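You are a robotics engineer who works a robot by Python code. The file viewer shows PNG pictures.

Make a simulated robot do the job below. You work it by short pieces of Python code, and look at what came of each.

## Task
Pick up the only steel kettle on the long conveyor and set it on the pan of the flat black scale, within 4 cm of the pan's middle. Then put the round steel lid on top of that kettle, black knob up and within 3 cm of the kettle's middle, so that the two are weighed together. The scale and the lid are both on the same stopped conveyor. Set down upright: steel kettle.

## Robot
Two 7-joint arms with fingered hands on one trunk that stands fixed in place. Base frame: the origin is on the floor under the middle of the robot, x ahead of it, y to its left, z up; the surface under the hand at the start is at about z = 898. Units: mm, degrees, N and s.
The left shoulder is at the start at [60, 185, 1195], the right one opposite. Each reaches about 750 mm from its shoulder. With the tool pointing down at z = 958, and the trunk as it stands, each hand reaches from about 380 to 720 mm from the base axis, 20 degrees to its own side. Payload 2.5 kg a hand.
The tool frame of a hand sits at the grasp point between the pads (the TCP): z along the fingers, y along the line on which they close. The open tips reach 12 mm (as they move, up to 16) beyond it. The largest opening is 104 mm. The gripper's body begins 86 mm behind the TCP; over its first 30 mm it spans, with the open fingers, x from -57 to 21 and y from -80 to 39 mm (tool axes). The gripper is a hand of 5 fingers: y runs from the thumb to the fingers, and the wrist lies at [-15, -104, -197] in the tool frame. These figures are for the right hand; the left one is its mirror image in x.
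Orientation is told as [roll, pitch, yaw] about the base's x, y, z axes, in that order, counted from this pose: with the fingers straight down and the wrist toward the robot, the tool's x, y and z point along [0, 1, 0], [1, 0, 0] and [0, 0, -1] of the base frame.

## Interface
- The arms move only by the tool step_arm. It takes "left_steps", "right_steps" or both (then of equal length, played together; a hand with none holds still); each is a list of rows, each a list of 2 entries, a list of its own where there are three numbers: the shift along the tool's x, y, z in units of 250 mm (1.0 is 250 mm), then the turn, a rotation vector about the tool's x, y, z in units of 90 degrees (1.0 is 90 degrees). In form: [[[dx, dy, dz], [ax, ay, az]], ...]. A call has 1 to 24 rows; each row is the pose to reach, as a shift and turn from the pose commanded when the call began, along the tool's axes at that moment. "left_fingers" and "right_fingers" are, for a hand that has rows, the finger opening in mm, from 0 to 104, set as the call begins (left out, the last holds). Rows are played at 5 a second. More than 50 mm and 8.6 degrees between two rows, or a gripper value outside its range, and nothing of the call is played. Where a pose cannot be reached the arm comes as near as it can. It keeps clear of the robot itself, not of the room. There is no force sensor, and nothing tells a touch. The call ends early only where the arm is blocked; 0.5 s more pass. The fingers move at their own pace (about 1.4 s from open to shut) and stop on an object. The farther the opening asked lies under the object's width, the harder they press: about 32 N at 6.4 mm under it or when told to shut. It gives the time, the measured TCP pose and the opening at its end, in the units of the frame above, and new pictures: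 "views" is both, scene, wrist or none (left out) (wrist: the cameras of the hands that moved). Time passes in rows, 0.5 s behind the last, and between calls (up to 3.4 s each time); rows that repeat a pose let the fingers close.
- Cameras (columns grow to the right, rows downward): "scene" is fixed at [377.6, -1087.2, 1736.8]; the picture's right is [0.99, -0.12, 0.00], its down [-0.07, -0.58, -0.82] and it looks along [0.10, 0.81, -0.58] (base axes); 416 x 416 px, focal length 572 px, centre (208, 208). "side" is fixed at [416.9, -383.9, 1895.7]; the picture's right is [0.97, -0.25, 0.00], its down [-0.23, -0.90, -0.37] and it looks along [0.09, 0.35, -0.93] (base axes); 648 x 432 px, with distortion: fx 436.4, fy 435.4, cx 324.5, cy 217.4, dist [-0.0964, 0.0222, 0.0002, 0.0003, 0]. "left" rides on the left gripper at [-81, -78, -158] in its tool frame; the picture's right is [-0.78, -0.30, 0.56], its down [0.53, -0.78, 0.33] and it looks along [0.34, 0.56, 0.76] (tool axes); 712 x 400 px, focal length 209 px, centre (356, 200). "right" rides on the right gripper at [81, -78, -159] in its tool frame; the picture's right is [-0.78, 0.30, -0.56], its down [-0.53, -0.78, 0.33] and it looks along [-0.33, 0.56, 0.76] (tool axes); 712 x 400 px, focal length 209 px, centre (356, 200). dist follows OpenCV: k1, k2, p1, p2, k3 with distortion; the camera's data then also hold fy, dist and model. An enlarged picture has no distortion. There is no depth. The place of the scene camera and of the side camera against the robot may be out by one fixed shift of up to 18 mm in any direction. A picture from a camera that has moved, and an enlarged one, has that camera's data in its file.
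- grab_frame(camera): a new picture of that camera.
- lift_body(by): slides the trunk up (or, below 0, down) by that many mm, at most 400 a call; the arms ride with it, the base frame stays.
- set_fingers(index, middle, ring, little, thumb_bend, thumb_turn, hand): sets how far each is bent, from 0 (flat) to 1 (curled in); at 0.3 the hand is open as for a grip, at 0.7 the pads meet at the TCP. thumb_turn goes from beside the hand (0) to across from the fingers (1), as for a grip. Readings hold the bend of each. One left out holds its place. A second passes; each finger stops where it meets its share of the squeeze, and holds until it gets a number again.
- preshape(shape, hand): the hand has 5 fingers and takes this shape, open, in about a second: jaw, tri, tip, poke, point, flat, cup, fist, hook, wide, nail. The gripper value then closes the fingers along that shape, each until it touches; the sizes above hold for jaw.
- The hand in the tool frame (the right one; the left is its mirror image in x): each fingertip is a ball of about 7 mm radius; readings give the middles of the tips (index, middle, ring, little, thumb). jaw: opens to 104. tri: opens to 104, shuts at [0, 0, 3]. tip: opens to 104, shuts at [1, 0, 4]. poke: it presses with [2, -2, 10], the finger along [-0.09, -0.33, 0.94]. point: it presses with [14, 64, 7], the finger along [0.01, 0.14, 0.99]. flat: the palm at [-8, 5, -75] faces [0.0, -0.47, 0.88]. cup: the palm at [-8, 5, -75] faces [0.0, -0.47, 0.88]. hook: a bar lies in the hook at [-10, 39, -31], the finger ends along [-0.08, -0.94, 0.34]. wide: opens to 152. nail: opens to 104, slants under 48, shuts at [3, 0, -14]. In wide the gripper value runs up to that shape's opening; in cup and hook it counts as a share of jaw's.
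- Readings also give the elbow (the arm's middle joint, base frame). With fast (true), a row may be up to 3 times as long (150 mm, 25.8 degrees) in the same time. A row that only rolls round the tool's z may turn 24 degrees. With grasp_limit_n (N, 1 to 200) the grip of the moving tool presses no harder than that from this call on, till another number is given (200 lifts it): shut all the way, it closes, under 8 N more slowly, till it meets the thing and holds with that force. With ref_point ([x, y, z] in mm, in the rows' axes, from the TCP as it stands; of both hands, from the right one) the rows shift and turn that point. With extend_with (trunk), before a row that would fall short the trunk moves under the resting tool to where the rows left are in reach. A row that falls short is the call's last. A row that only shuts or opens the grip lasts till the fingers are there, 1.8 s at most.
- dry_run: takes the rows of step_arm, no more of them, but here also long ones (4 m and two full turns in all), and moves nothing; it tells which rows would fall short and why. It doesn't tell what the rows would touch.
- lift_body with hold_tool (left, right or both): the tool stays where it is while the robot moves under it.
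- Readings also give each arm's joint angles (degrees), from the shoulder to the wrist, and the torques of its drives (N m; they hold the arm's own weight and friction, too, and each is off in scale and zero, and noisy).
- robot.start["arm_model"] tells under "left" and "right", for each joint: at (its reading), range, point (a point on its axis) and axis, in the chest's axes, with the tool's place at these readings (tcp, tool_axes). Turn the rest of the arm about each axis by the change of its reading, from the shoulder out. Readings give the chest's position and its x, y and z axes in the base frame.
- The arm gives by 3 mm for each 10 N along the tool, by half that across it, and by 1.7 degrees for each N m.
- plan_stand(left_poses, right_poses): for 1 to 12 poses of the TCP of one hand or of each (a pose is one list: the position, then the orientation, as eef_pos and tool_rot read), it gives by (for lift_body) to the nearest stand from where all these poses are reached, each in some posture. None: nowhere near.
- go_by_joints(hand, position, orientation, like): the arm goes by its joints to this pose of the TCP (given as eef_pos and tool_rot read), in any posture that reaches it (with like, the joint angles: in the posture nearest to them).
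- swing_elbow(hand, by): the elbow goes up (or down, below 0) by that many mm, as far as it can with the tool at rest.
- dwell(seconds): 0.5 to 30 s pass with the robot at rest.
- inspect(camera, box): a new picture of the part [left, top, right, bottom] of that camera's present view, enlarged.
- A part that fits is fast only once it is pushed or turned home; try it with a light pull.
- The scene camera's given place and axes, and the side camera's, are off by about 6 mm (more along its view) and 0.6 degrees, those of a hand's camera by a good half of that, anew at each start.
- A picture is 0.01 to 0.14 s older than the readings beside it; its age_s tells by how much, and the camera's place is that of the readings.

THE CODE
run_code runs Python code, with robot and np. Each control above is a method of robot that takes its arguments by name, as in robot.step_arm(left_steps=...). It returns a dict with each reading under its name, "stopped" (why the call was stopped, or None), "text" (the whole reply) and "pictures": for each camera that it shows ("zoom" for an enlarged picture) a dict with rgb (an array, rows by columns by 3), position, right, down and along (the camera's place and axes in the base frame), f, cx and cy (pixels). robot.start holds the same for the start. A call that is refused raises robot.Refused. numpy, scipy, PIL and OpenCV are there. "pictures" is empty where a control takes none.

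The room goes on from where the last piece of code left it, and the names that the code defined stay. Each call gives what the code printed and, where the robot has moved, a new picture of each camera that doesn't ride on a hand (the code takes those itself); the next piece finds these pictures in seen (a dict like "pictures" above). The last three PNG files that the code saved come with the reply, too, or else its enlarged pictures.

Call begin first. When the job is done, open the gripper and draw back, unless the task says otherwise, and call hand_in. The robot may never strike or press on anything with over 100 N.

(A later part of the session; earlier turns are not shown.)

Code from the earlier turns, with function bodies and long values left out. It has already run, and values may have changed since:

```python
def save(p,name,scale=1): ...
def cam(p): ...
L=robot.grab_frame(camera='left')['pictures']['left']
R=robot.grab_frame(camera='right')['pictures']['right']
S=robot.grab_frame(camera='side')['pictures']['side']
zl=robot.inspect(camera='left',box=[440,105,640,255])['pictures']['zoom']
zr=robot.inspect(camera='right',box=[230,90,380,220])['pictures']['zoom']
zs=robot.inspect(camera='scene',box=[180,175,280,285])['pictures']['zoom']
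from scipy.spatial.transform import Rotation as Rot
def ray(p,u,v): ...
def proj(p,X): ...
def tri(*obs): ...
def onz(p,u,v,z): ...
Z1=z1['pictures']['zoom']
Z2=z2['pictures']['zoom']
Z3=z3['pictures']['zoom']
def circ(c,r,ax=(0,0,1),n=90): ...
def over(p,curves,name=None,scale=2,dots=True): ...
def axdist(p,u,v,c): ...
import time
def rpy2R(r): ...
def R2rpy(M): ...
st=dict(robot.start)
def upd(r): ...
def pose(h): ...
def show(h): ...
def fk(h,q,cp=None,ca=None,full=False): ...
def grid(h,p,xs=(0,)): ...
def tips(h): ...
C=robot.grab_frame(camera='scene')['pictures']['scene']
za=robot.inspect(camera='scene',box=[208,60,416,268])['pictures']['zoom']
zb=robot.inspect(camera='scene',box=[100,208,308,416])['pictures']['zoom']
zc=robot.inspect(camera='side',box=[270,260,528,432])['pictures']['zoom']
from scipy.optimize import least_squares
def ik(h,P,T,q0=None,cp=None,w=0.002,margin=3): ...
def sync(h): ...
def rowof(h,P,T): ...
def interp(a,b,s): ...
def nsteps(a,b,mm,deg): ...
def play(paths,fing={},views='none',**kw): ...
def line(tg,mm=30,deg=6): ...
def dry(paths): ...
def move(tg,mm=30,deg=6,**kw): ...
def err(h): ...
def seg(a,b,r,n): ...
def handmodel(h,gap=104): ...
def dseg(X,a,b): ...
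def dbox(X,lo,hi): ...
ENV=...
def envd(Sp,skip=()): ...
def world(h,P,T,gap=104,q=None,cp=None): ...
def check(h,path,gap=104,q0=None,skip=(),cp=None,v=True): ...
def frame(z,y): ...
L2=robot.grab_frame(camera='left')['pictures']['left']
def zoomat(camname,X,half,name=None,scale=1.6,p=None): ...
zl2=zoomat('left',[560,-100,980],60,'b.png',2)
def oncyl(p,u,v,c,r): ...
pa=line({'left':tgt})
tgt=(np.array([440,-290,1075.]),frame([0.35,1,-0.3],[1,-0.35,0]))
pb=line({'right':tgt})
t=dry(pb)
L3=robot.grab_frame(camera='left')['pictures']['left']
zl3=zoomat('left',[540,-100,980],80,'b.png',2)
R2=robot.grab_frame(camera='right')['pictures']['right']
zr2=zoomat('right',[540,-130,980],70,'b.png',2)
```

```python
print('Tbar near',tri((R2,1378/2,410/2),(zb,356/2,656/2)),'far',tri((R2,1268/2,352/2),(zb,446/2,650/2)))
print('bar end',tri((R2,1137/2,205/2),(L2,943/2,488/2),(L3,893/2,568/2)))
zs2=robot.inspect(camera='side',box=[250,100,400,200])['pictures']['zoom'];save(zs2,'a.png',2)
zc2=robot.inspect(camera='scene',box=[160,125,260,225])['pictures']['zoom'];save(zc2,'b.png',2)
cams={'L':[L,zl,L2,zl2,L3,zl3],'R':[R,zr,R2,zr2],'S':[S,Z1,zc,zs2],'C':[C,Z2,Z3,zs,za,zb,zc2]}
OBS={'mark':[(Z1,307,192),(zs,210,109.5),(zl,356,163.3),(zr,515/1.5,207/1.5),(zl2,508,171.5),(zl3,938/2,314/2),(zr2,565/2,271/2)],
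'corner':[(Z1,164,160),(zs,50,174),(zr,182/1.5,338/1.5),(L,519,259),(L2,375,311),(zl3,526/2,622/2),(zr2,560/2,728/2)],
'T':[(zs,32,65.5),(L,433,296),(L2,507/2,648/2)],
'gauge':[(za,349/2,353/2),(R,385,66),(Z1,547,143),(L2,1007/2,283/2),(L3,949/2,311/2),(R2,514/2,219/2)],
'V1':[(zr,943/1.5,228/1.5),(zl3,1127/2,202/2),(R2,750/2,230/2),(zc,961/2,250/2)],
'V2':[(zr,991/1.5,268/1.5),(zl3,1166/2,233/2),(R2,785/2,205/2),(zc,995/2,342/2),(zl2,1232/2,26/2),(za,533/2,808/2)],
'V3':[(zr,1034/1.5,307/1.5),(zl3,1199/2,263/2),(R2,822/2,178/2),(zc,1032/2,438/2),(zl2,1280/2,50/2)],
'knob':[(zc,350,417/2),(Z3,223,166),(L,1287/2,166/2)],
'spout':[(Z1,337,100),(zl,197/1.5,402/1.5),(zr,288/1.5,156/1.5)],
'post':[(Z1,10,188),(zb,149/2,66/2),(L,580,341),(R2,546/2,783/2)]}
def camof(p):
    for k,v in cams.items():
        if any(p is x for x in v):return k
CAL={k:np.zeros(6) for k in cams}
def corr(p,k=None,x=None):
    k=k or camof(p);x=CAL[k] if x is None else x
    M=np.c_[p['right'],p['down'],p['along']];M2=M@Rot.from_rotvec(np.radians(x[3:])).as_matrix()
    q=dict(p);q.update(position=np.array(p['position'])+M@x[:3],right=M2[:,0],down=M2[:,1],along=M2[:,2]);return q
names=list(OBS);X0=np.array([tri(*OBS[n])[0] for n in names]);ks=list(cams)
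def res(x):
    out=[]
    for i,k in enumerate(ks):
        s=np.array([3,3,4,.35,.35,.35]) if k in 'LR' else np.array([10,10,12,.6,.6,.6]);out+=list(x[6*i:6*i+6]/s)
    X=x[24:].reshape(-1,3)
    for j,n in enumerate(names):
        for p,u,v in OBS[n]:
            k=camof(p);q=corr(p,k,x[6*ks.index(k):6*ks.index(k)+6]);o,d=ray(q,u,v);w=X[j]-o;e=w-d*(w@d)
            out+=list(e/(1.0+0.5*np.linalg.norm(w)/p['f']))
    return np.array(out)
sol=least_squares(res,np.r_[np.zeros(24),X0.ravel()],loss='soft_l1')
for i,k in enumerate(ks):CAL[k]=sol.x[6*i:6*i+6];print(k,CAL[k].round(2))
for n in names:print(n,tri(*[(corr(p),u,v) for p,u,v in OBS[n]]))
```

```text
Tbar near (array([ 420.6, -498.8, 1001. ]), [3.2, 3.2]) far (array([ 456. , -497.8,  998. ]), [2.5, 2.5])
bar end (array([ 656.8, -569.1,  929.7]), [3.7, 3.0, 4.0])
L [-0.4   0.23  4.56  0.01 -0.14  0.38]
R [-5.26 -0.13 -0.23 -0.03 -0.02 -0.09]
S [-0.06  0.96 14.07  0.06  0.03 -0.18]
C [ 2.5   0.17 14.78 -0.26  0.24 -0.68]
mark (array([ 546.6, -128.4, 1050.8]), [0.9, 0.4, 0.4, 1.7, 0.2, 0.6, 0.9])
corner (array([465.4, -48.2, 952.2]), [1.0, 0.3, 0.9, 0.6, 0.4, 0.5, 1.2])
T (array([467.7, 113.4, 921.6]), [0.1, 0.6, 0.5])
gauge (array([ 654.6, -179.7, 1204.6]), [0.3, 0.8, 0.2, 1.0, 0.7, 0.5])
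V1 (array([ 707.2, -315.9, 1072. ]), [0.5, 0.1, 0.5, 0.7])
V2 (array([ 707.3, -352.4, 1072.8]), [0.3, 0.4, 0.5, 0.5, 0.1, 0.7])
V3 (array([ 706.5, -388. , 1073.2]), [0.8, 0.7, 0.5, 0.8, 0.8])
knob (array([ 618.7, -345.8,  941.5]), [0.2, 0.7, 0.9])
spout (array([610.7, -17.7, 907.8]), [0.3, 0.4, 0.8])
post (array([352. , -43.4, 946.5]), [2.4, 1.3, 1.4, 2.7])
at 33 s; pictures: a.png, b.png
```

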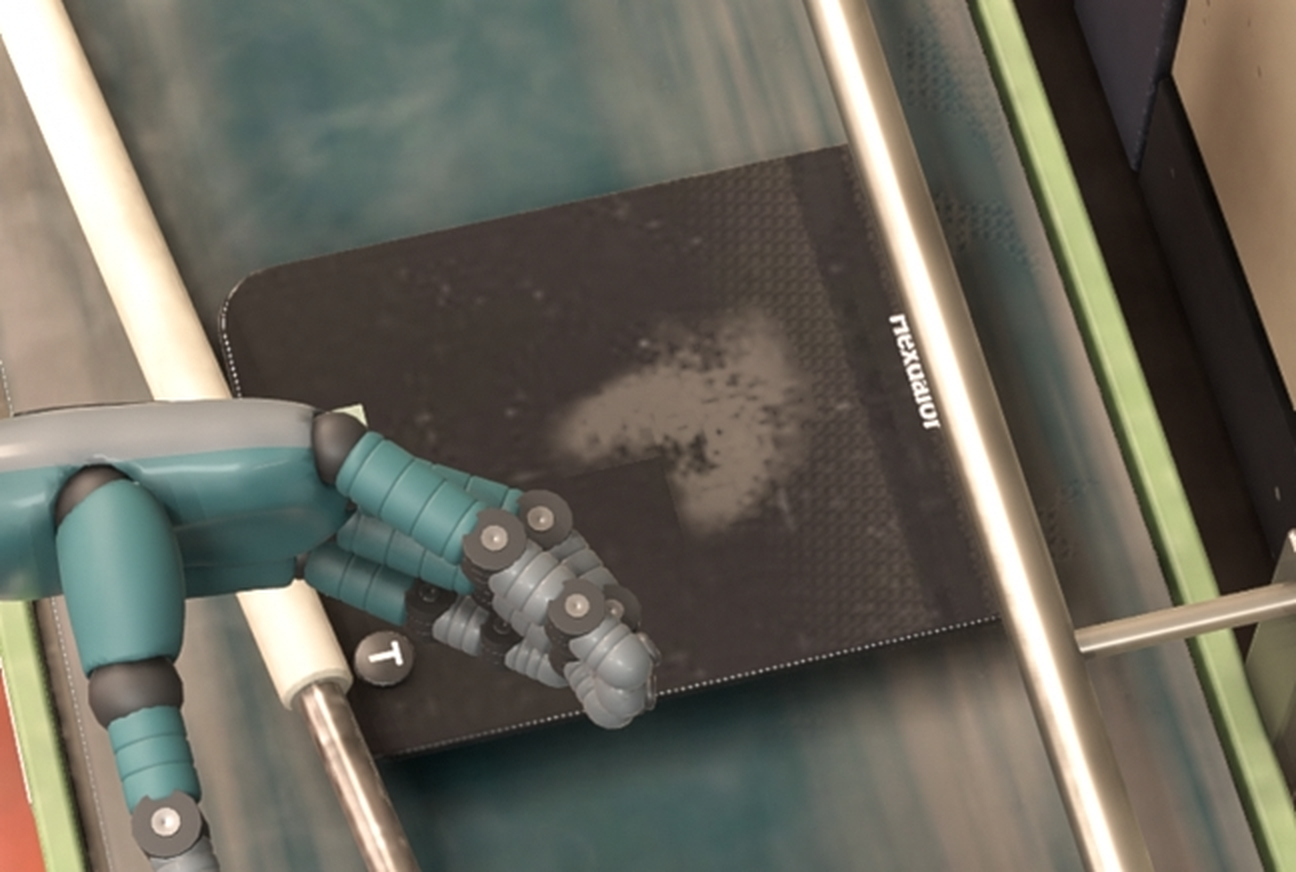

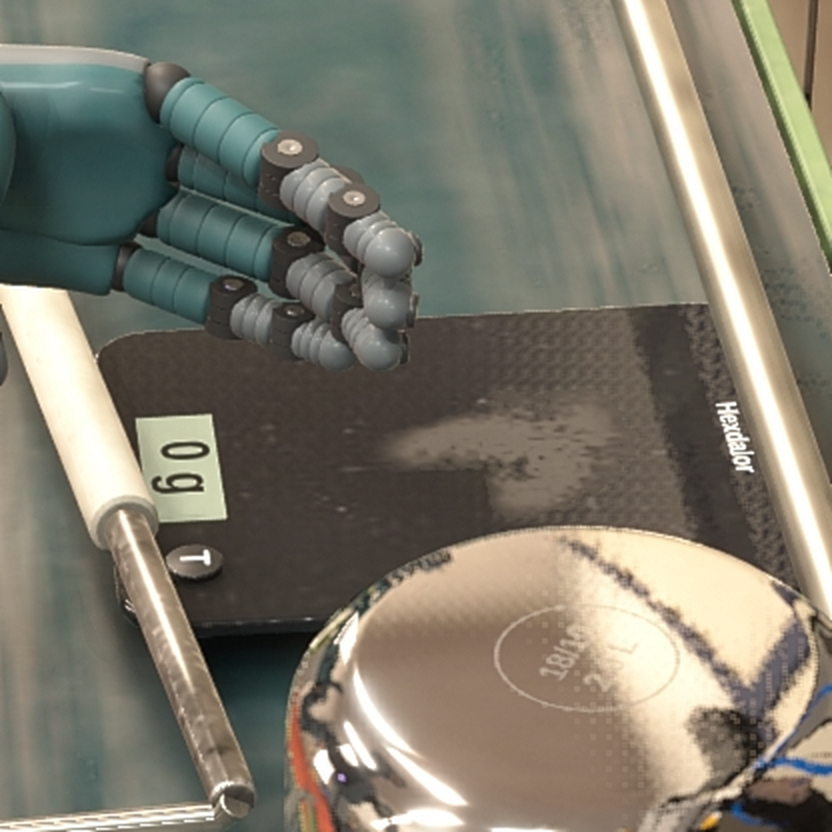

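```python
print('index tip',tri((corr(zs2),618/2,662/2),(corr(zc2),388/2,252/2),(corr(zr2),146/2,465/2)),tips('left')[0].round(1))
c=[546.6,-128.4]
for p,s,pts in [(zs,2,[(148,270),(146,400),(146,520),(153,590),(688,270),(686,370)]),(zr,1.5,[(315,185),(290,245),(274,300),(630,345),(580,405),(550,435)]),(zl2,2,[(700,205),(640,252),(590,295),(1050,688),(900,745),(800,780)]),(zr2,2,[(830,172),(900,238),(960,295),(520,565),(600,608),(680,645)])]:
    print([axdist(corr(p),u/s,v/s,c) for u,v in pts])
for u,v in [(582,305),(570,362),(510,385)]: print(oncyl(corr(zl2),u/2,v/2,c,74))
print('scale',[onz(corr(zs2),u/2,v/2,920).tolist() for u,v in [(260,272),(845,146),(995,618),(385,755),(225,330),(238,392)]])
print('scale',[onz(corr(zc2),u/2,v/2,920).tolist() for u,v in [(140,333),(705,303),(200,623),(97,360),(212,414),(227,519)]])
print('scale',[onz(corr(L3),u/2,v/2,920).tolist() for u,v in [(260,222),(305,225),(500,340),(0,330),(133,428)]])
print('scale',[onz(corr(R),u/2,v/2,920).tolist() for u,v in [(270,53),(300,55),(438,152),(438,170),(70,128),(330,250)]])
print('lid',[onz(corr(zc),u/2,v/2,905).tolist() for u,v in [(569,420),(690,303),(695,549),(807,425)]])
print('lid',[onz(corr(Z3),u,v,905).tolist() for u,v in [(89,215),(205,128),(235,323),(347,238)]])
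print('railend',tri((corr(Z3),320,222),(corr(zc),805/2,523/2),(corr(R2),902/2,310/2)))
print('Tbar near',tri((corr(R2),1378/2,410/2),(corr(zb),356/2,656/2)),'far',tri((corr(R2),1268/2,352/2),(corr(zb),446/2,650/2)))
print('sleeve end',tri((corr(zs2),318/2,695/2),(corr(zc2),125/2,522/2),(corr(L2),560/2,678/2)))
print('far rail',tri((corr(zs2),1075/2,642/2),(corr(za),215/2,514/2)))
cur=[circ([*c,1051],58),circ([*c,1036],73),circ([*c,925],73),circ([*c,898],50)]
over(corr(zr2),cur,'a.png');over(corr(zl2),cur,'b.png');over(corr(zs),cur,'c.png')
```

```text
index tip (array([ 513.2,   16.3, 1082.9]), [0.3, 0.5, 0.3]) [ 511.    18.1 1081.9]
[(-73.9, 1033.4), (-74.5, 988.5), (-74.6, 945.2), (-72.6, 919.0), (73.6, 1041.2), (75.4, 1007.4)]
[(-71.5, 1015.0), (-73.2, 968.7), (-72.3, 919.5), (72.6, 1041.6), (75.4, 983.3), (75.3, 945.4)]
[(-74.1, 1004.5), (-74.2, 978.6), (-73.4, 954.3), (72.2, 1015.1), (71.9, 967.7), (70.9, 931.5)]
[(73.2, 1005.7), (72.4, 968.0), (71.6, 932.4), (-74.9, 1012.9), (-75.3, 982.2), (-74.2, 949.2)]
(array([597.4, -74.5, 961.4]), 46.7)
(array([575. , -60.1, 966. ]), 67.4)
(array([583.8, -64.4, 935.2]), 59.8)
scale [[459.5, 250.3, 920.0], [642.0, 250.7, 920.0], [641.4, 84.0, 920.0], [460.6, 84.3, 920.0], [445.2, 233.0, 920.0], [444.6, 211.2, 920.0]]
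scale [[460.6, 248.9, 920.0], [647.1, 250.0, 920.0], [466.5, 82.4, 920.0], [445.6, 233.6, 920.0], [479.8, 197.6, 920.0], [479.3, 137.2, 920.0]]
scale [[639.1, 252.4, 920.0], [660.2, 239.5, 920.0], [658.7, 95.6, 920.0], [501.3, 253.2, 920.0], [480.1, 199.0, 920.0]]
scale [[635.3, 251.6, 920.0], [656.9, 240.5, 920.0], [661.9, 97.8, 920.0], [639.6, 83.1, 920.0], [456.0, 249.7, 920.0], [481.6, 81.5, 920.0]]
lid [[568.9, -331.5, 905.0], [637.8, -295.7, 905.0], [606.5, -397.2, 905.0], [671.8, -359.7, 905.0]]
lid [[567.3, -333.4, 905.0], [626.2, -289.4, 905.0], [614.9, -395.9, 905.0], [670.9, -357.0, 905.0]]
railend (array([ 643.3, -396.4,  960.7]), [0.2, 1.3, 1.4])
Tbar near (array([ 427.8, -498.8,  996.6]), [0.2, 0.2]) far (array([ 463.5, -497.5,  994. ]), [0.3, 0.3])
sleeve end (array([445.5,  91.9, 951. ]), [0.2, 0.1, 0.1])
far rail (array([651.9,  51.1, 962.3]), [1.0, 1.0])
at 33 s; pictures: a.png, b.png, c.png
```

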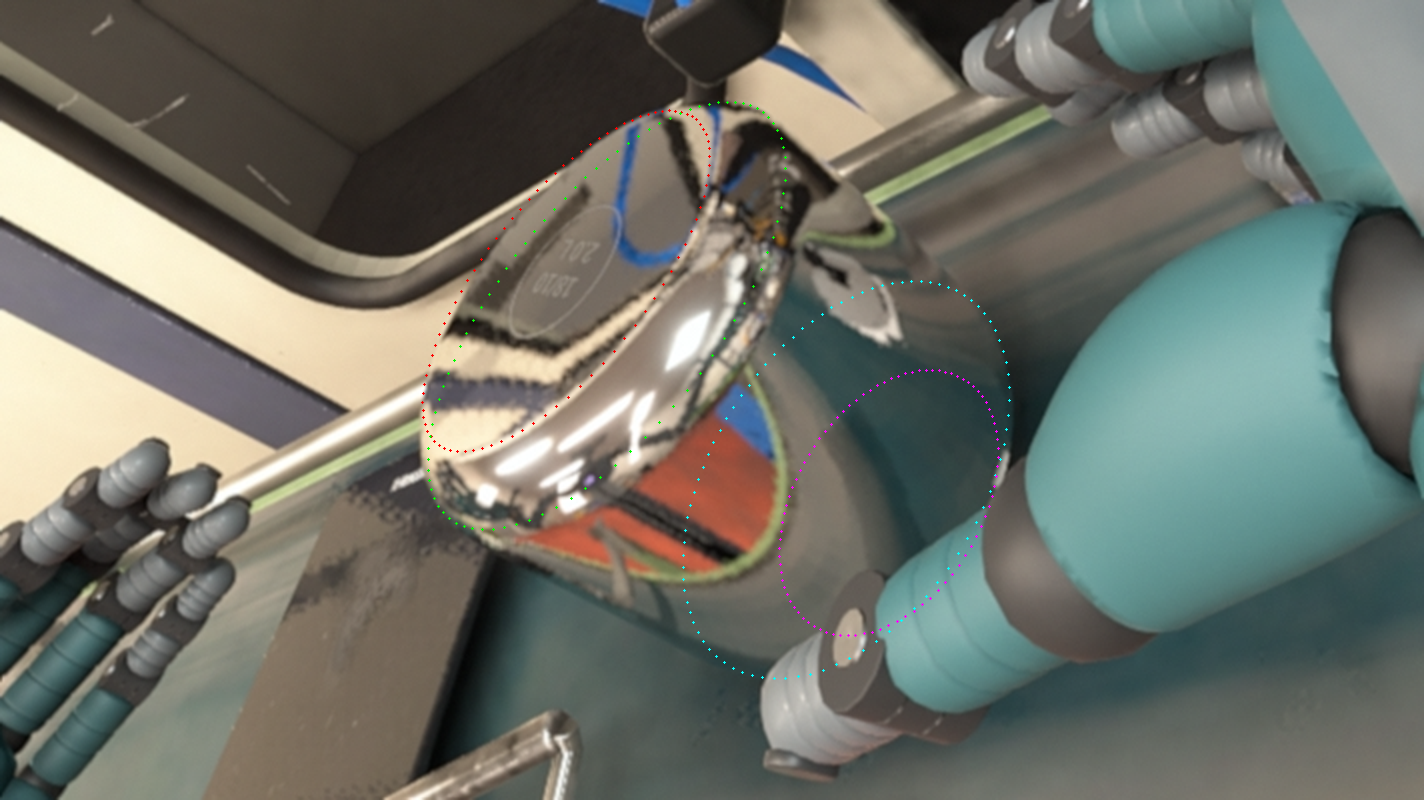

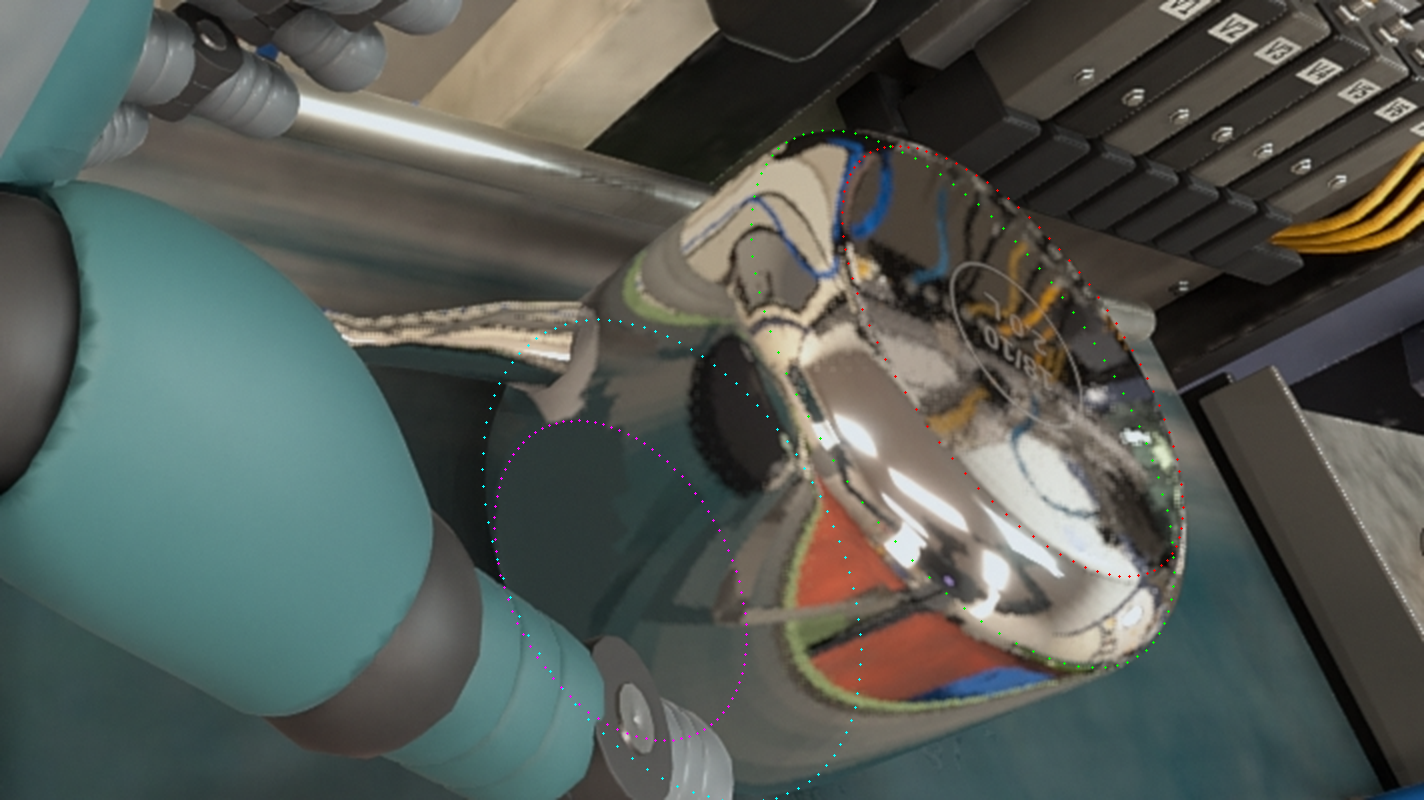

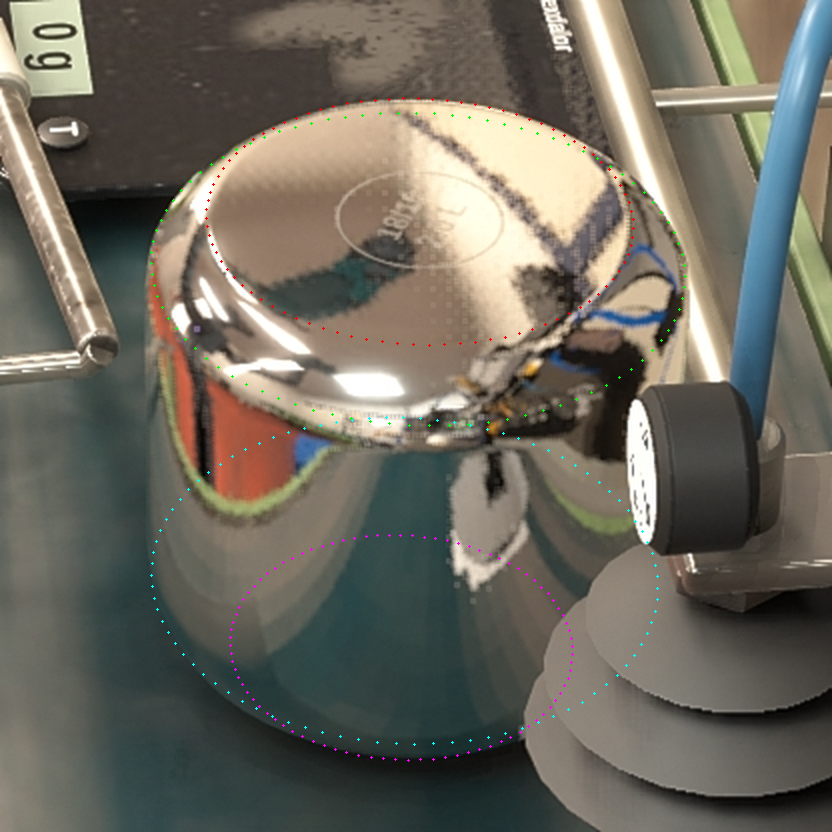

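```python
ENV.update({'belt':('b',(345,-570,700),(730,900,900)),'side':('b',(350,-570,800),(366,900,908)),'farrail':('s',(643.5,-396,961),(645,640,961),8),
'nearrail':('s',(465.4,-48,952),(445.5,92,951),7),'sleeve':('s',(445.5,92,951),(385,520,951),12),'rod':('s',(285,-45,946),(465,-48,948),5),'post':('b',(341,-54,880),(363,-34,955)),
'scale':('b',(444,82,898),(663,251,922)),'lid':('s',(619,-345,858),(619,-345,859),0),'knob':('s',(619,-345,915),(619,-345,928),18),
'tbar':('s',(426,-498,996),(465,-498,994),8),'tstem':('s',(455,-498,990),(455,-560,940),14),'fix':('b',(400,-900,880),(720,-545,965)),
'reg':('b',(648,-215,1070),(760,-100,1255)),'cup':('b',(503,-522,1150),(590,-434,1285))})
ENV['lid']=('b',(564,-400,898),(674,-290,914))
KR=74.;KH=153.
def Rz(a):return Rot.from_euler('z',a,degrees=True).as_matrix()
def Rax(v,a):return Rot.from_rotvec(np.array(v,float)/np.linalg.norm(v)*np.radians(a)).as_matrix()
def loc_tips(h,g):
    t=g/2+7;a=np.array([[6,t,3.5],[-11,t,4],[-28,t,.3],[0,-t,2.3]])
    if h=='left':a[:,0]*=-1
    return a
def vgrasp(h,C,axis,aL,psi,g,off=0.):
    # hand pose pressing radially on the cylinder (centre C, axis), clamp azimuth aL
    axis=np.array(axis,float);uL=np.array([np.cos(np.radians(aL)),np.sin(np.radians(aL)),0]);f=np.array([uL[1],-uL[0],0]);u=uL if h=='left' else -uL
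    T0=frame(-u,f*np.cos(np.radians(psi))-np.array([0,0,1])*np.sin(np.radians(psi)));tp=loc_tips(h,g);mid=(tp[1]+tp[3])/2
    def mk(x):
        T=T0@Rot.from_rotvec(np.radians([x[0],x[1],0])).as_matrix();return C+axis*off+u*x[2]-T@mid,T
    def rs(x):
        P,T=mk(x);w=P+tp@T.T-C;d=np.linalg.norm(w-np.outer(w@axis,axis),axis=1)-KR-7;return np.r_[d*[1,1,.5,2],x[:2]*.05]
    s=least_squares(rs,[0,0,65.]);P,T=mk(s.x);w=P+tp@T.T-C
    return (P,T),dict(tilt=s.x.round(1),gap=(np.linalg.norm(w-np.outer(w@axis,axis),axis=1)-KR-7).round(1),axial=(w@axis).round())
def kettle_spheres(C,M):
    s=seg(C+M@[70,0,18],C+M@[105,0,48],14,4)+seg(C+M@[105,0,48],C+M@[128,0,67],8,3);return np.array(s)
def carry(G,C0,path):
    return [(C+Rm@(G[0]-C0),Rm@G[1]) for C,Rm in path]
def turnpath(C0,a0,C1,a1,n=18,ang=90):
    out=[];u=np.array([np.cos(np.radians(a0)),np.sin(np.radians(a0)),0])
    for s in np.linspace(0,1,n+1):
        C=C0+(C1-C0)*s;C=C+[0,0,30*np.sin(np.pi*s)];out.append((C,Rz((a1-a0)*s)@Rax(u,ang*s)))
    return out
def elbow_opts(h,P,T,cp,n=14,seed=0):
    rg=np.random.default_rng(seed);sols=[]
    for i in range(n):
        q0=np.array([rg.uniform(0,110),rg.uniform(10,100),rg.uniform(-80,80),rg.uniform(30,120),rg.uniform(-100,140),rg.uniform(-100,30),rg.uniform(-60,160)])
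        q,e=ik(h,P,T,q0,cp)
        if e<.5:sols.append(q)
    return sols
C0=np.array([546.3,-128.2,974.5])
t0=time.time()
for psi in (10,20,30):
  for (C1,a1) in [(np.array([480,-250,972.]),80),(np.array([490,-220,972.]),85)]:
    print('A psi',psi,C1,a1)
    for h in ('left','right'):
        G,info=vgrasp(h,C0,[0,0,1],95,psi,76,off=32)
        print(info);check(h,carry(G,C0,turnpath(C0,95,C1,a1)),76,cp=[3,-1,1170])
print(time.time()-t0)
```

```text
A psi 10 [ 480. -250.  972.] 80
{'tilt': array([-0.1,  3. , 67.9]), 'gap': array([ 0.5, -0.8,  1.6, -0. ]), 'axial': array([35., 19.,  2., 45.])}
left ikerr 31.5 q [ 77. -17. -48.   5.  98. -83.  96.] [('belt', 5), ('sleeve', 16), ('nearrail', 20), ('ctrl', 28)]
{'tilt': array([-0.1, -3. , 67.9]), 'gap': array([ 0.5, -0.8,  1.6, -0. ]), 'axial': array([35., 19.,  2., 45.])}
right ikerr 26.1 q [  66.   46.  -34.   25.   98. -112.   83.] [('cup', -9), ('tbar', 5), ('belt', 5), ('tstem', 6)]
A psi 10 [ 490. -220.  972.] 85
{'tilt': array([-0.1,  3. , 67.9]), 'gap': array([ 0.5, -0.8,  1.6, -0. ]), 'axial': array([35., 19.,  2., 45.])}
left ikerr 35.7 q [ 73. -10. -47.  16.  96. -82. 103.] [('belt', 5), ('nearrail', 16), ('sleeve', 16), ('rod', 19)]
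{'tilt': array([-0.1, -3. , 67.9]), 'gap': array([ 0.5, -0.8,  1.6, -0. ]), 'axial': array([35., 19.,  2., 45.])}
right ikerr 32.8 q [  78.   35.  -40.    5.   90. -112.   72.] [('cup', -4), ('belt', 5), ('farrail', 21), ('lid', 25)]
A psi 20 [ 480. -250.  972.] 80
{'tilt': array([ 0.6,  7.8, 69.7]), 'gap': array([ 0.6, -1. ,  1.8, -0. ]), 'axial': array([27., 11., -4., 53.])}
left ikerr 55.8 q [ 69. -10. -46.  25.  96. -90. 111.] [('belt', 4), ('farrail', 23), ('ctrl', 28), ('nearrail', 37)]
{'tilt': array([ 0.6, -7.8, 69.7]), 'gap': array([ 0.6, -1. ,  1.8, -0. ]), 'axial': array([27., 11., -4., 53.])}
right ikerr 44.8 q [  79.   42. -111.   10.  161. -112.   77.] [('cup', -18), ('belt', 4), ('tbar', 7), ('tstem', 11)]
A psi 20 [ 490. -220.  972.] 85
{'tilt': array([ 0.6,  7.8, 69.7]), 'gap': array([ 0.6, -1. ,  1.8, -0. ]), 'axial': array([27., 11., -4., 53.])}
left ikerr 35.8 q [ 69.  -6. -45.  25.  97. -90. 111.] [('belt', 4), ('farrail', 20), ('nearrail', 20), ('rod', 23)]
{'tilt': array([ 0.6, -7.8, 69.7]), 'gap': array([ 0.6, -1. ,  1.8, -0. ]), 'axial': array([27., 11., -4., 53.])}
right ikerr 57.2 q [  71.   44.  -54.   27.  113. -110.   90.] [('cup', -20), ('belt', 4), ('farrail', 25), ('lid', 28)]
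A psi 30 [ 480. -250.  972.] 80
{'tilt': array([ 1.1, 11. , 71.8]), 'gap': array([ 0.7, -1.1,  2. , -0. ]), 'axial': array([19.,  5., -9., 59.])}
left ikerr 75.9 q [ 68.  -9. -42.  25.  96. -97. 117.] [('belt', 4), ('farrail', 13), ('ctrl', 29), ('nearrail', 39)]
{'tilt': array([  1.1, -11. ,  71.8]), 'gap': array([ 0.7, -1.1,  2. , -0. ]), 'axial': array([19.,  5., -9., 59.])}
right ikerr 70.2 q [  80.   45. -110.   17.  161. -112.   85.] [('cup', -30), ('belt', 4), ('tbar', 12), ('tstem', 16)]
A psi 30 [ 490. -220.  972.] 85
{'tilt': array([ 1.1, 11. , 71.8]), 'gap': array([ 0.7, -1.1,  2. , -0. ]), 'axial': array([19.,  5., -9., 59.])}
left ikerr 56.6 q [ 68.  -6. -42.  25.  98. -96. 117.] [('belt', 4), ('farrail', 7), ('nearrail', 22), ('rod', 24)]
{'tilt': array([  1.1, -11. ,  71.8]), 'gap': array([ 0.7, -1.1,  2. , -0. ]), 'axial': array([19.,  5., -9., 59.])}
right ikerr 84.0 q [  72.   45.  -66.   28.  125. -110.   96.] [('cup', -30), ('belt', 4), ('farrail', 25), ('back', 27)]
5.354861497879028
at 33 s; pictures: none, as the robot has not moved
```

```python
upd(robot.preshape(shape='flat',hand='left'));upd(robot.preshape(shape='cup',hand='right'));upd(robot.dwell(seconds=1))
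for h in ('left','right'):print(h,st[h+'_bend'],st[h+'_fingertips'],st[h+'_finger_gap'])
def snap(camname,X,half,name=None,scale=1.6,curves=None):
    z=zoomat(camname,X,half);z=corr(z,{'left':'L','right':'R','side':'S','scene':'C'}[camname])
    if name: over(z,curves or [],name,scale)
    return z
def hgrid(h,x=0):
    P,T=pose(h);return np.array([P+T@np.array([x,y,z]) for y in range(-120,121,20) for z in range(-200,21,20)])
def hc(h):
    P,T=pose(h);return P+T@[0,10,-70]
hl=snap('side',hc('left'),60,'a.png',2,[hgrid('left',-6),tips('left'),pose('left')[0][None]])
hr=snap('side',hc('right'),60,'b.png',2,[hgrid('right',6),tips('right'),pose('right')[0][None]])
hl2=snap('scene',hc('left'),60,'c.png',2,[hgrid('left',-6),tips('left')])
```

```text
left [0.01, 0.0, 0.0, 0.0, 0.32, 0.0] [[-11.5, 94.6, -21.6], [11.2, 106.1, -19.9], [33.6, 98.3, -24.7], [55.0, 76.2, -36.1], [-41.2, 57.2, -47.2]] 0.0
right [0.0, 0.0, 0.0, 0.0, 0.77, 0.24] [[19.0, 96.0, -24.9], [-9.5, 110.2, -23.5], [-37.7, 99.5, -28.0], [-63.3, 76.3, -37.8], [54.1, 39.5, -34.8]] 58.1
at 37 s; pictures: scene, side, a.png, b.png, c.png
```

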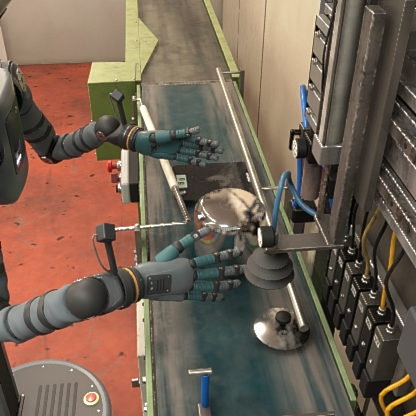

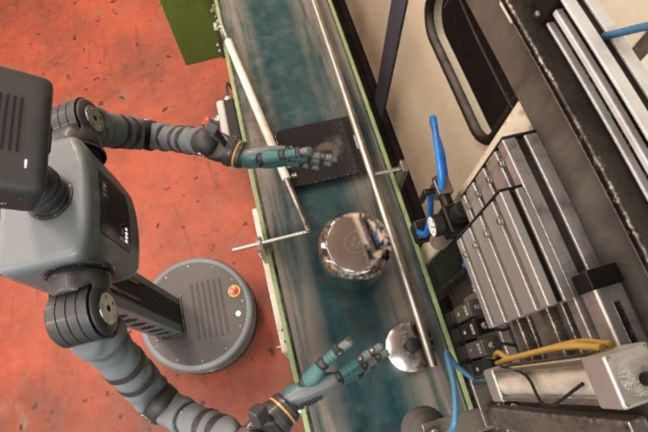

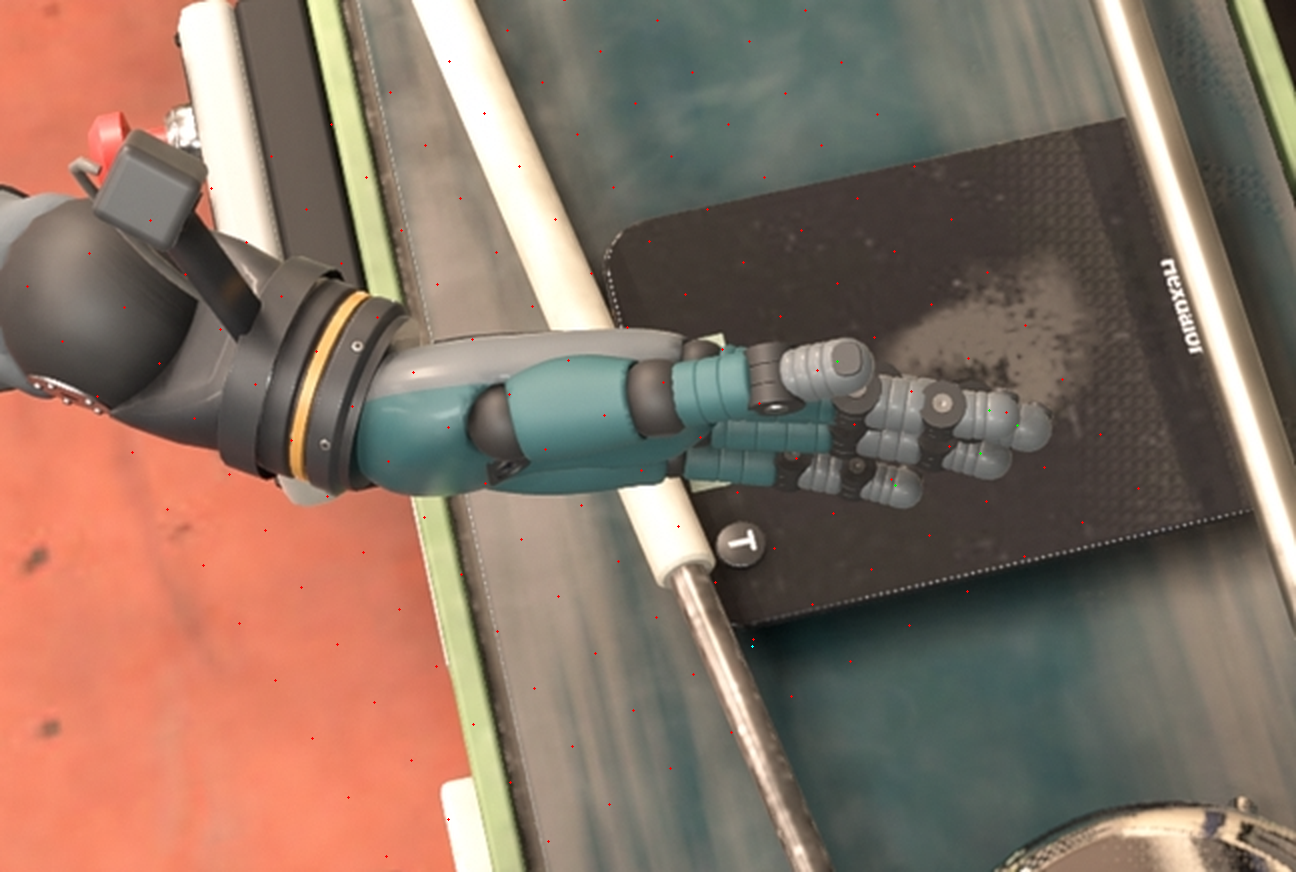

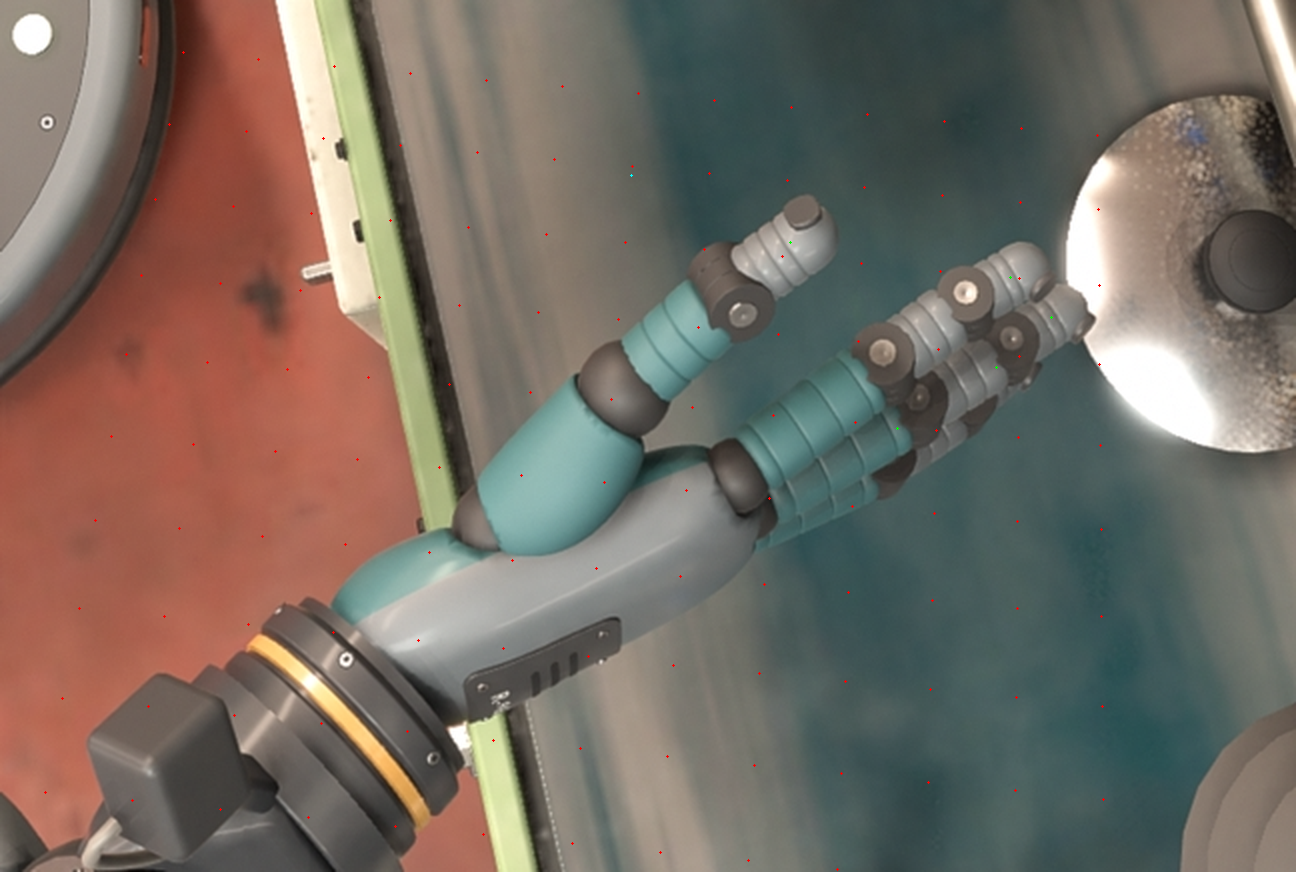

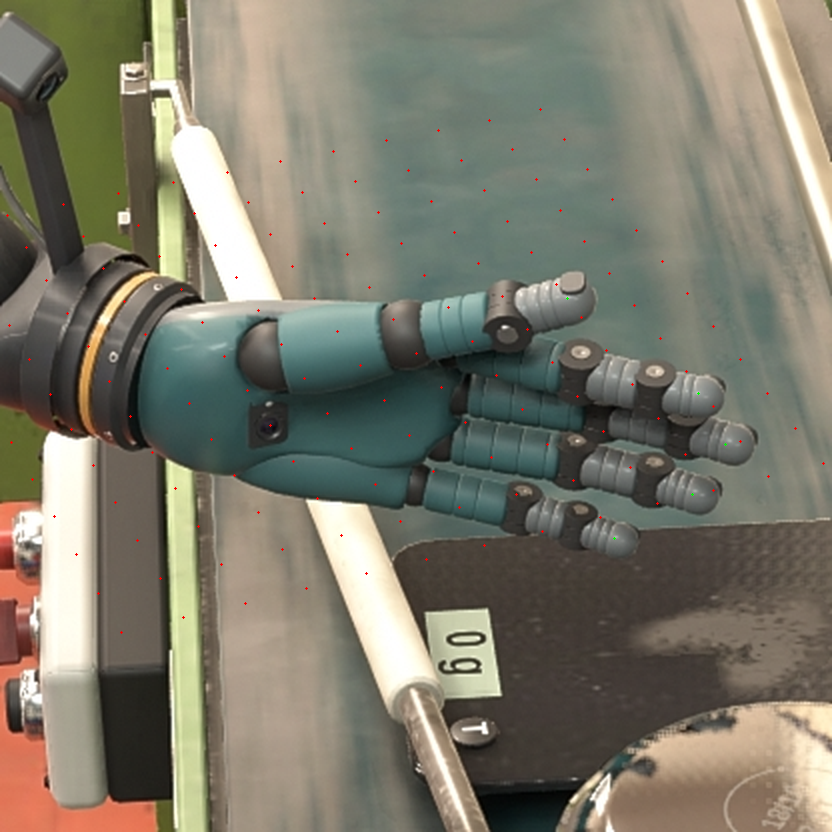

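```python
def tol(h,X):
    P,T=pose(h);return (T.T@(np.array(X)-P)).round(1)
for n,a,b in [('iDIP',(942,404),(654,371)),('lPIP',(793,456),(524,491)),('lDIP',(856,466),(580,510)),('lMCP',(675,465),(417,484)),('tCMC',(492,424),(260,353)),('tMCP',(652,398),(403,333)),('tIP',(775,407),(506,335)),('mtip',(1030,427),(733,442))]:
    X,e=tri((hl,a[0]/2,a[1]/2),(hl2,b[0]/2,b[1]/2));print(n,tol('left',X),e)
def onplane(p,u,v,h,x):
    P,T=pose(h);o,d=ray(p,u,v);n=T[:,0];t=(x-(o-P)@n)/(d@n);return tol(h,o+t*d)
for n,u,v,x in [('iMCP',740,476,7),('iPIP',882,352,21),('iDIP',965,293,24),('itip',1020,268,19),('palm1',690,445,0),('heel',440,530,-10),('heel2',380,550,-10),('back',600,655,0)]:print(n,onplane(hr,u/2,v/2,'right',x))
for n,u,v,x in [('iMCP',462,362,-7),('mMCP',463,395,10),('rMCP',443,447,27),('mPIP',598,420,11),('rPIP',573,457,30)]:print(n,onplane(hl2,u/2,v/2,'left',x))
FT={}
for b in (0.05,0.1,0.15,0.2):
    upd(robot.set_fingers(index=b,middle=b,ring=b,little=b,hand='left'));FT[b]=st['left_fingertips'];print(b,st['left_bend'],st['left_fingertips'])
upd(robot.preshape(shape='flat',hand='right'))
for tb,tt in ((0,0),(0,0.25),(0.7,0),(0.0,0.5)):
    upd(robot.set_fingers(thumb_bend=tb,thumb_turn=tt,hand='right'));print(tb,tt,st['right_bend'],st['right_fingertips'][4])
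```

```text
iDIP [-19.6  81.2 -28. ] [0.2, 0.2]
lPIP [ 43.2  51.4 -57.1] [0.0, 0.0]
lDIP [ 47.   67.1 -45.4] [0.0, 0.0]
lMCP [ 43.5  19.2 -73.4] [0.0, 0.0]
tCMC [ -9.3 -29.8 -93.5] [0.3, 0.3]
tMCP [-22.1  11.  -71.7] [0.0, 0.0]
tIP [-30.9  36.9 -48.3] [0.3, 0.3]
mtip [  8.4 107.6 -17. ] [0.4, 0.4]
iMCP [  7.   32.6 -75.7]
iPIP [ 21.   64.7 -47.3]
iDIP [ 24.   84.3 -31.9]
itip [ 19.   98.4 -22.4]
palm1 [  0.   20.1 -67.2]
heel [-10.  -39.  -90.1]
heel2 [-10.  -53.  -96.1]
back [   0.     2.6 -117.9]
iMCP [ -7.   31.6 -69.4]
mMCP [ 10.   34.5 -73.3]
rMCP [ 27.   26.4 -69.7]
mPIP [ 11.   71.8 -46.4]
rPIP [ 30.   66.9 -53.1]
0.05 [0.04, 0.05, 0.05, 0.06, 0.32, 0.0] [[-11.3, 90.0, -18.1], [11.2, 98.9, -13.3], [32.6, 92.0, -19.0], [53.8, 73.2, -33.1], [-42.4, 55.6, -47.4]]
0.1 [0.1, 0.1, 0.1, 0.1, 0.33, 0.04] [[-9.8, 83.7, -11.8], [10.6, 93.3, -8.6], [31.1, 85.9, -13.7], [51.9, 70.7, -29.0], [-42.4, 55.6, -47.4]]
0.15 [0.15, 0.15, 0.15, 0.15, 0.33, 0.05] [[-9.5, 78.8, -7.0], [11.0, 84.9, -2.9], [30.2, 79.5, -9.4], [51.6, 67.3, -26.1], [-42.4, 55.6, -47.4]]
0.2 [0.21, 0.2, 0.2, 0.21, 0.33, 0.08] [[-6.7, 69.6, -2.4], [10.1, 75.9, 0.8], [28.7, 74.4, -5.6], [50.2, 61.4, -23.1], [-42.4, 55.6, -47.4]]
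0 0 [0.0, 0.0, 0.0, 0.0, 0.0, 0.05] [107.1, -41.8, -88.3]
0 0.25 [0.0, 0.0, 0.0, 0.0, 0.0, 0.27] [96.4, -61.4, -59.1]
0.7 0 [0.0, 0.0, 0.0, 0.0, 0.78, 0.13] [92.5, 11.7, -59.9]
0.0 0.5 [0.0, 0.0, 0.0, 0.0, 0.08, 0.45] [73.3, -66.9, -27.3]
at 47 s; pictures: scene, side
```

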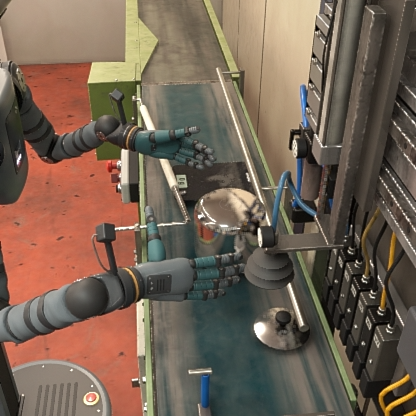

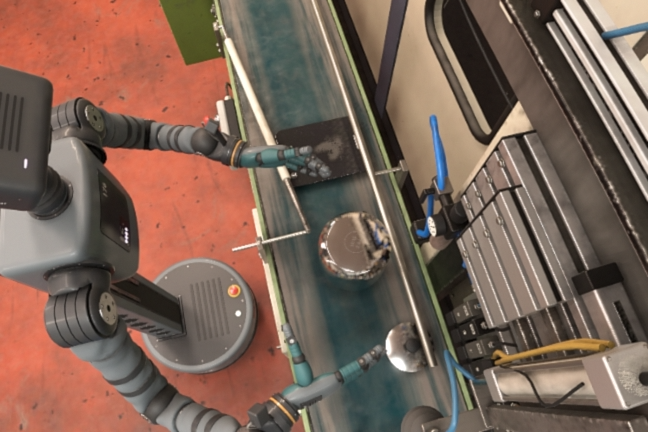

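```python
upd(robot.set_fingers(thumb_bend=0,thumb_turn=0,hand='right'))
upd(robot.preshape(shape='flat',hand='left'));upd(robot.set_fingers(thumb_bend=0,thumb_turn=0,hand='left'))
_hm=handmodel
FING=[((7,32.6,-75.5),(10,64.5,-48),(11.5,82,-33),(12,95,-23)),((-10.5,36,-74),(-11,71,-46),(-11,92,-30),(-11.3,106,-19.5)),
      ((-27,31,-75),(-30,66,-50),(-32,85,-35),(-33,97.5,-24)),((-43.5,19.5,-73.5),(-49,51.4,-55),(-52,66,-44),(-54,76,-36))]
def handmodel(h,gap=104):
    if gap!='flat':return _hm(h,gap)
    S_=[]
    for m,p,d,t in FING:S_+=seg(m,p,9,5)+seg(p,d,8.3,3)[1:]+seg(d,t,7.5,3)[1:]
    S_+=seg((9,-30,-93.5),(55,-36,-91),15,4)+seg((65,-37,-90),(107,-42,-88),10,4)
    for x in (6,-17,-40):S_+=seg((x,22,-84),(x*.6-5,-40,-112),15,5)
    S_+=seg((-15,-64,-143),(-15,-104,-197),40,4)+[(81,-78,-163,22),(50,-82,-165,12)]
    S_=np.array(S_)
    if h=='left':S_[:,0]*=-1
    return S_
def kdist(Sp,C,axis):
    w=Sp[:,:3]-C;z=w@axis;r=np.linalg.norm(w-np.outer(z,axis),axis=1)
    rr=np.where(z>0,26,15);dr=r-(KR-rr);dz=np.abs(z)-(KH/2-rr)
    return np.hypot(np.maximum(dr,0),np.maximum(dz,0))+np.minimum(np.maximum(dr,dz),0)-rr-Sp[:,3]
def pgrasp(h,C,axis,aL,th,off=0.,beta=38.,cp=(-19,70,-48),gap=0.):
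    # beta: angle of the contact plane's forward direction in the tool's y-z plane; cp: tool point put on the clamp axis
    axis=np.array(axis,float);uL=np.array([np.cos(np.radians(aL)),np.sin(np.radians(aL)),0]);f0=np.array([uL[1],-uL[0],0]);u=uL if h=='left' else -uL
    f=f0*np.cos(np.radians(th))-np.array([0,0,1])*np.sin(np.radians(th));b=np.radians(beta)
    T=frame(f*np.sin(b)-u*np.cos(b),f*np.cos(b)+u*np.sin(b));p=np.array(cp,float)*([-1,1,1] if h=='left' else 1)
    d=85.
    for i in range(6):
        P=C+axis*off+u*d-T@p;d-=kdist(world(h,P,T,'flat'),C,axis).min()-gap
    return (C+axis*off+u*d-T@p,T),d
def bestpath(h,path,cp,skip=(),n=10):
    best=None
    for q0 in elbow_opts(h,*path[-1],cp,n):
        q,e,near=check(h,path[::-1],'flat',q0,skip,cp,v=False);s=min(near[0][1],40)-e*3
        if best is None or s>best[0]:best=(s,round(e,1),q.round(),q0.round(),[(k,round(d)) for k,d in near])
    return best and best[1:]
for zc_ in (1195,1280):
  for (C1,a1) in [(np.array([480,-180,972.]),95),(np.array([480,-180,972.]),110)]:
    print('A',zc_,C1,a1)
    for h in ('left','right'):
        G,d=pgrasp(h,C0,[0,0,-1],95,5,off=-20)
        print(h,round(d),bestpath(h,carry(G,C0,turnpath(C0,95,C1,a1,n=9)),[3,-1,zc_],n=6))
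```

```text
A 1195 [ 480. -180.  972.] 95
left 88 None
right 88 (np.float64(0.0), array([ 15.,  53., -36., 112., -25., -19., 168.]), array([ 111.,   30., -139.,   56.,  144.,  -75.,   93.]), [('reg', -1), ('belt', 18), ('lid', 40), ('farrail', 42)])
A 1195 [ 480. -180.  972.] 110
left 88 (np.float64(0.0), array([ 40.,   6., -73.,  94., -40., -68., 169.]), array([  70.,  -20.,  -34.,   45.,   39., -100.,  155.]), [('nearrail', 7), ('rod', 13), ('belt', 18), ('post', 20)])
right 88 (np.float64(0.0), array([ 15.,  53., -36., 112., -25., -19., 168.]), array([ 108.,   22., -142.,   45.,  148.,  -82.,   76.]), [('reg', -12), ('belt', 18), ('back', 40), ('farrail', 42)])
A 1280 [ 480. -180.  972.] 95
left 88 None
right 88 (np.float64(0.0), array([  8., -19.,  34.,  97.,  62., -55.,   8.]), array([ 78., -15.,  84.,  53., -71., -99.,  48.]), [('reg', -1), ('belt', 18), ('lid', 40), ('farrail', 42)])
A 1280 [ 480. -180.  972.] 110
left 88 (np.float64(0.0), array([ 12.,  -9., -44.,  78., -75., -36., 169.]), array([ 61., -20., -36.,  40.,  35., -90., 151.]), [('nearrail', 7), ('rod', 13), ('belt', 18), ('post', 20)])
right 88 (np.float64(0.0), array([  9., -20.,  35.,  97.,  61., -56.,   7.]), array([  76.,  -11.,   76.,   40.,  -66., -101.,   43.]), [('reg', -12), ('belt', 18), ('back', 40), ('farrail', 42)])
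at 50 s; pictures: scene, side
```

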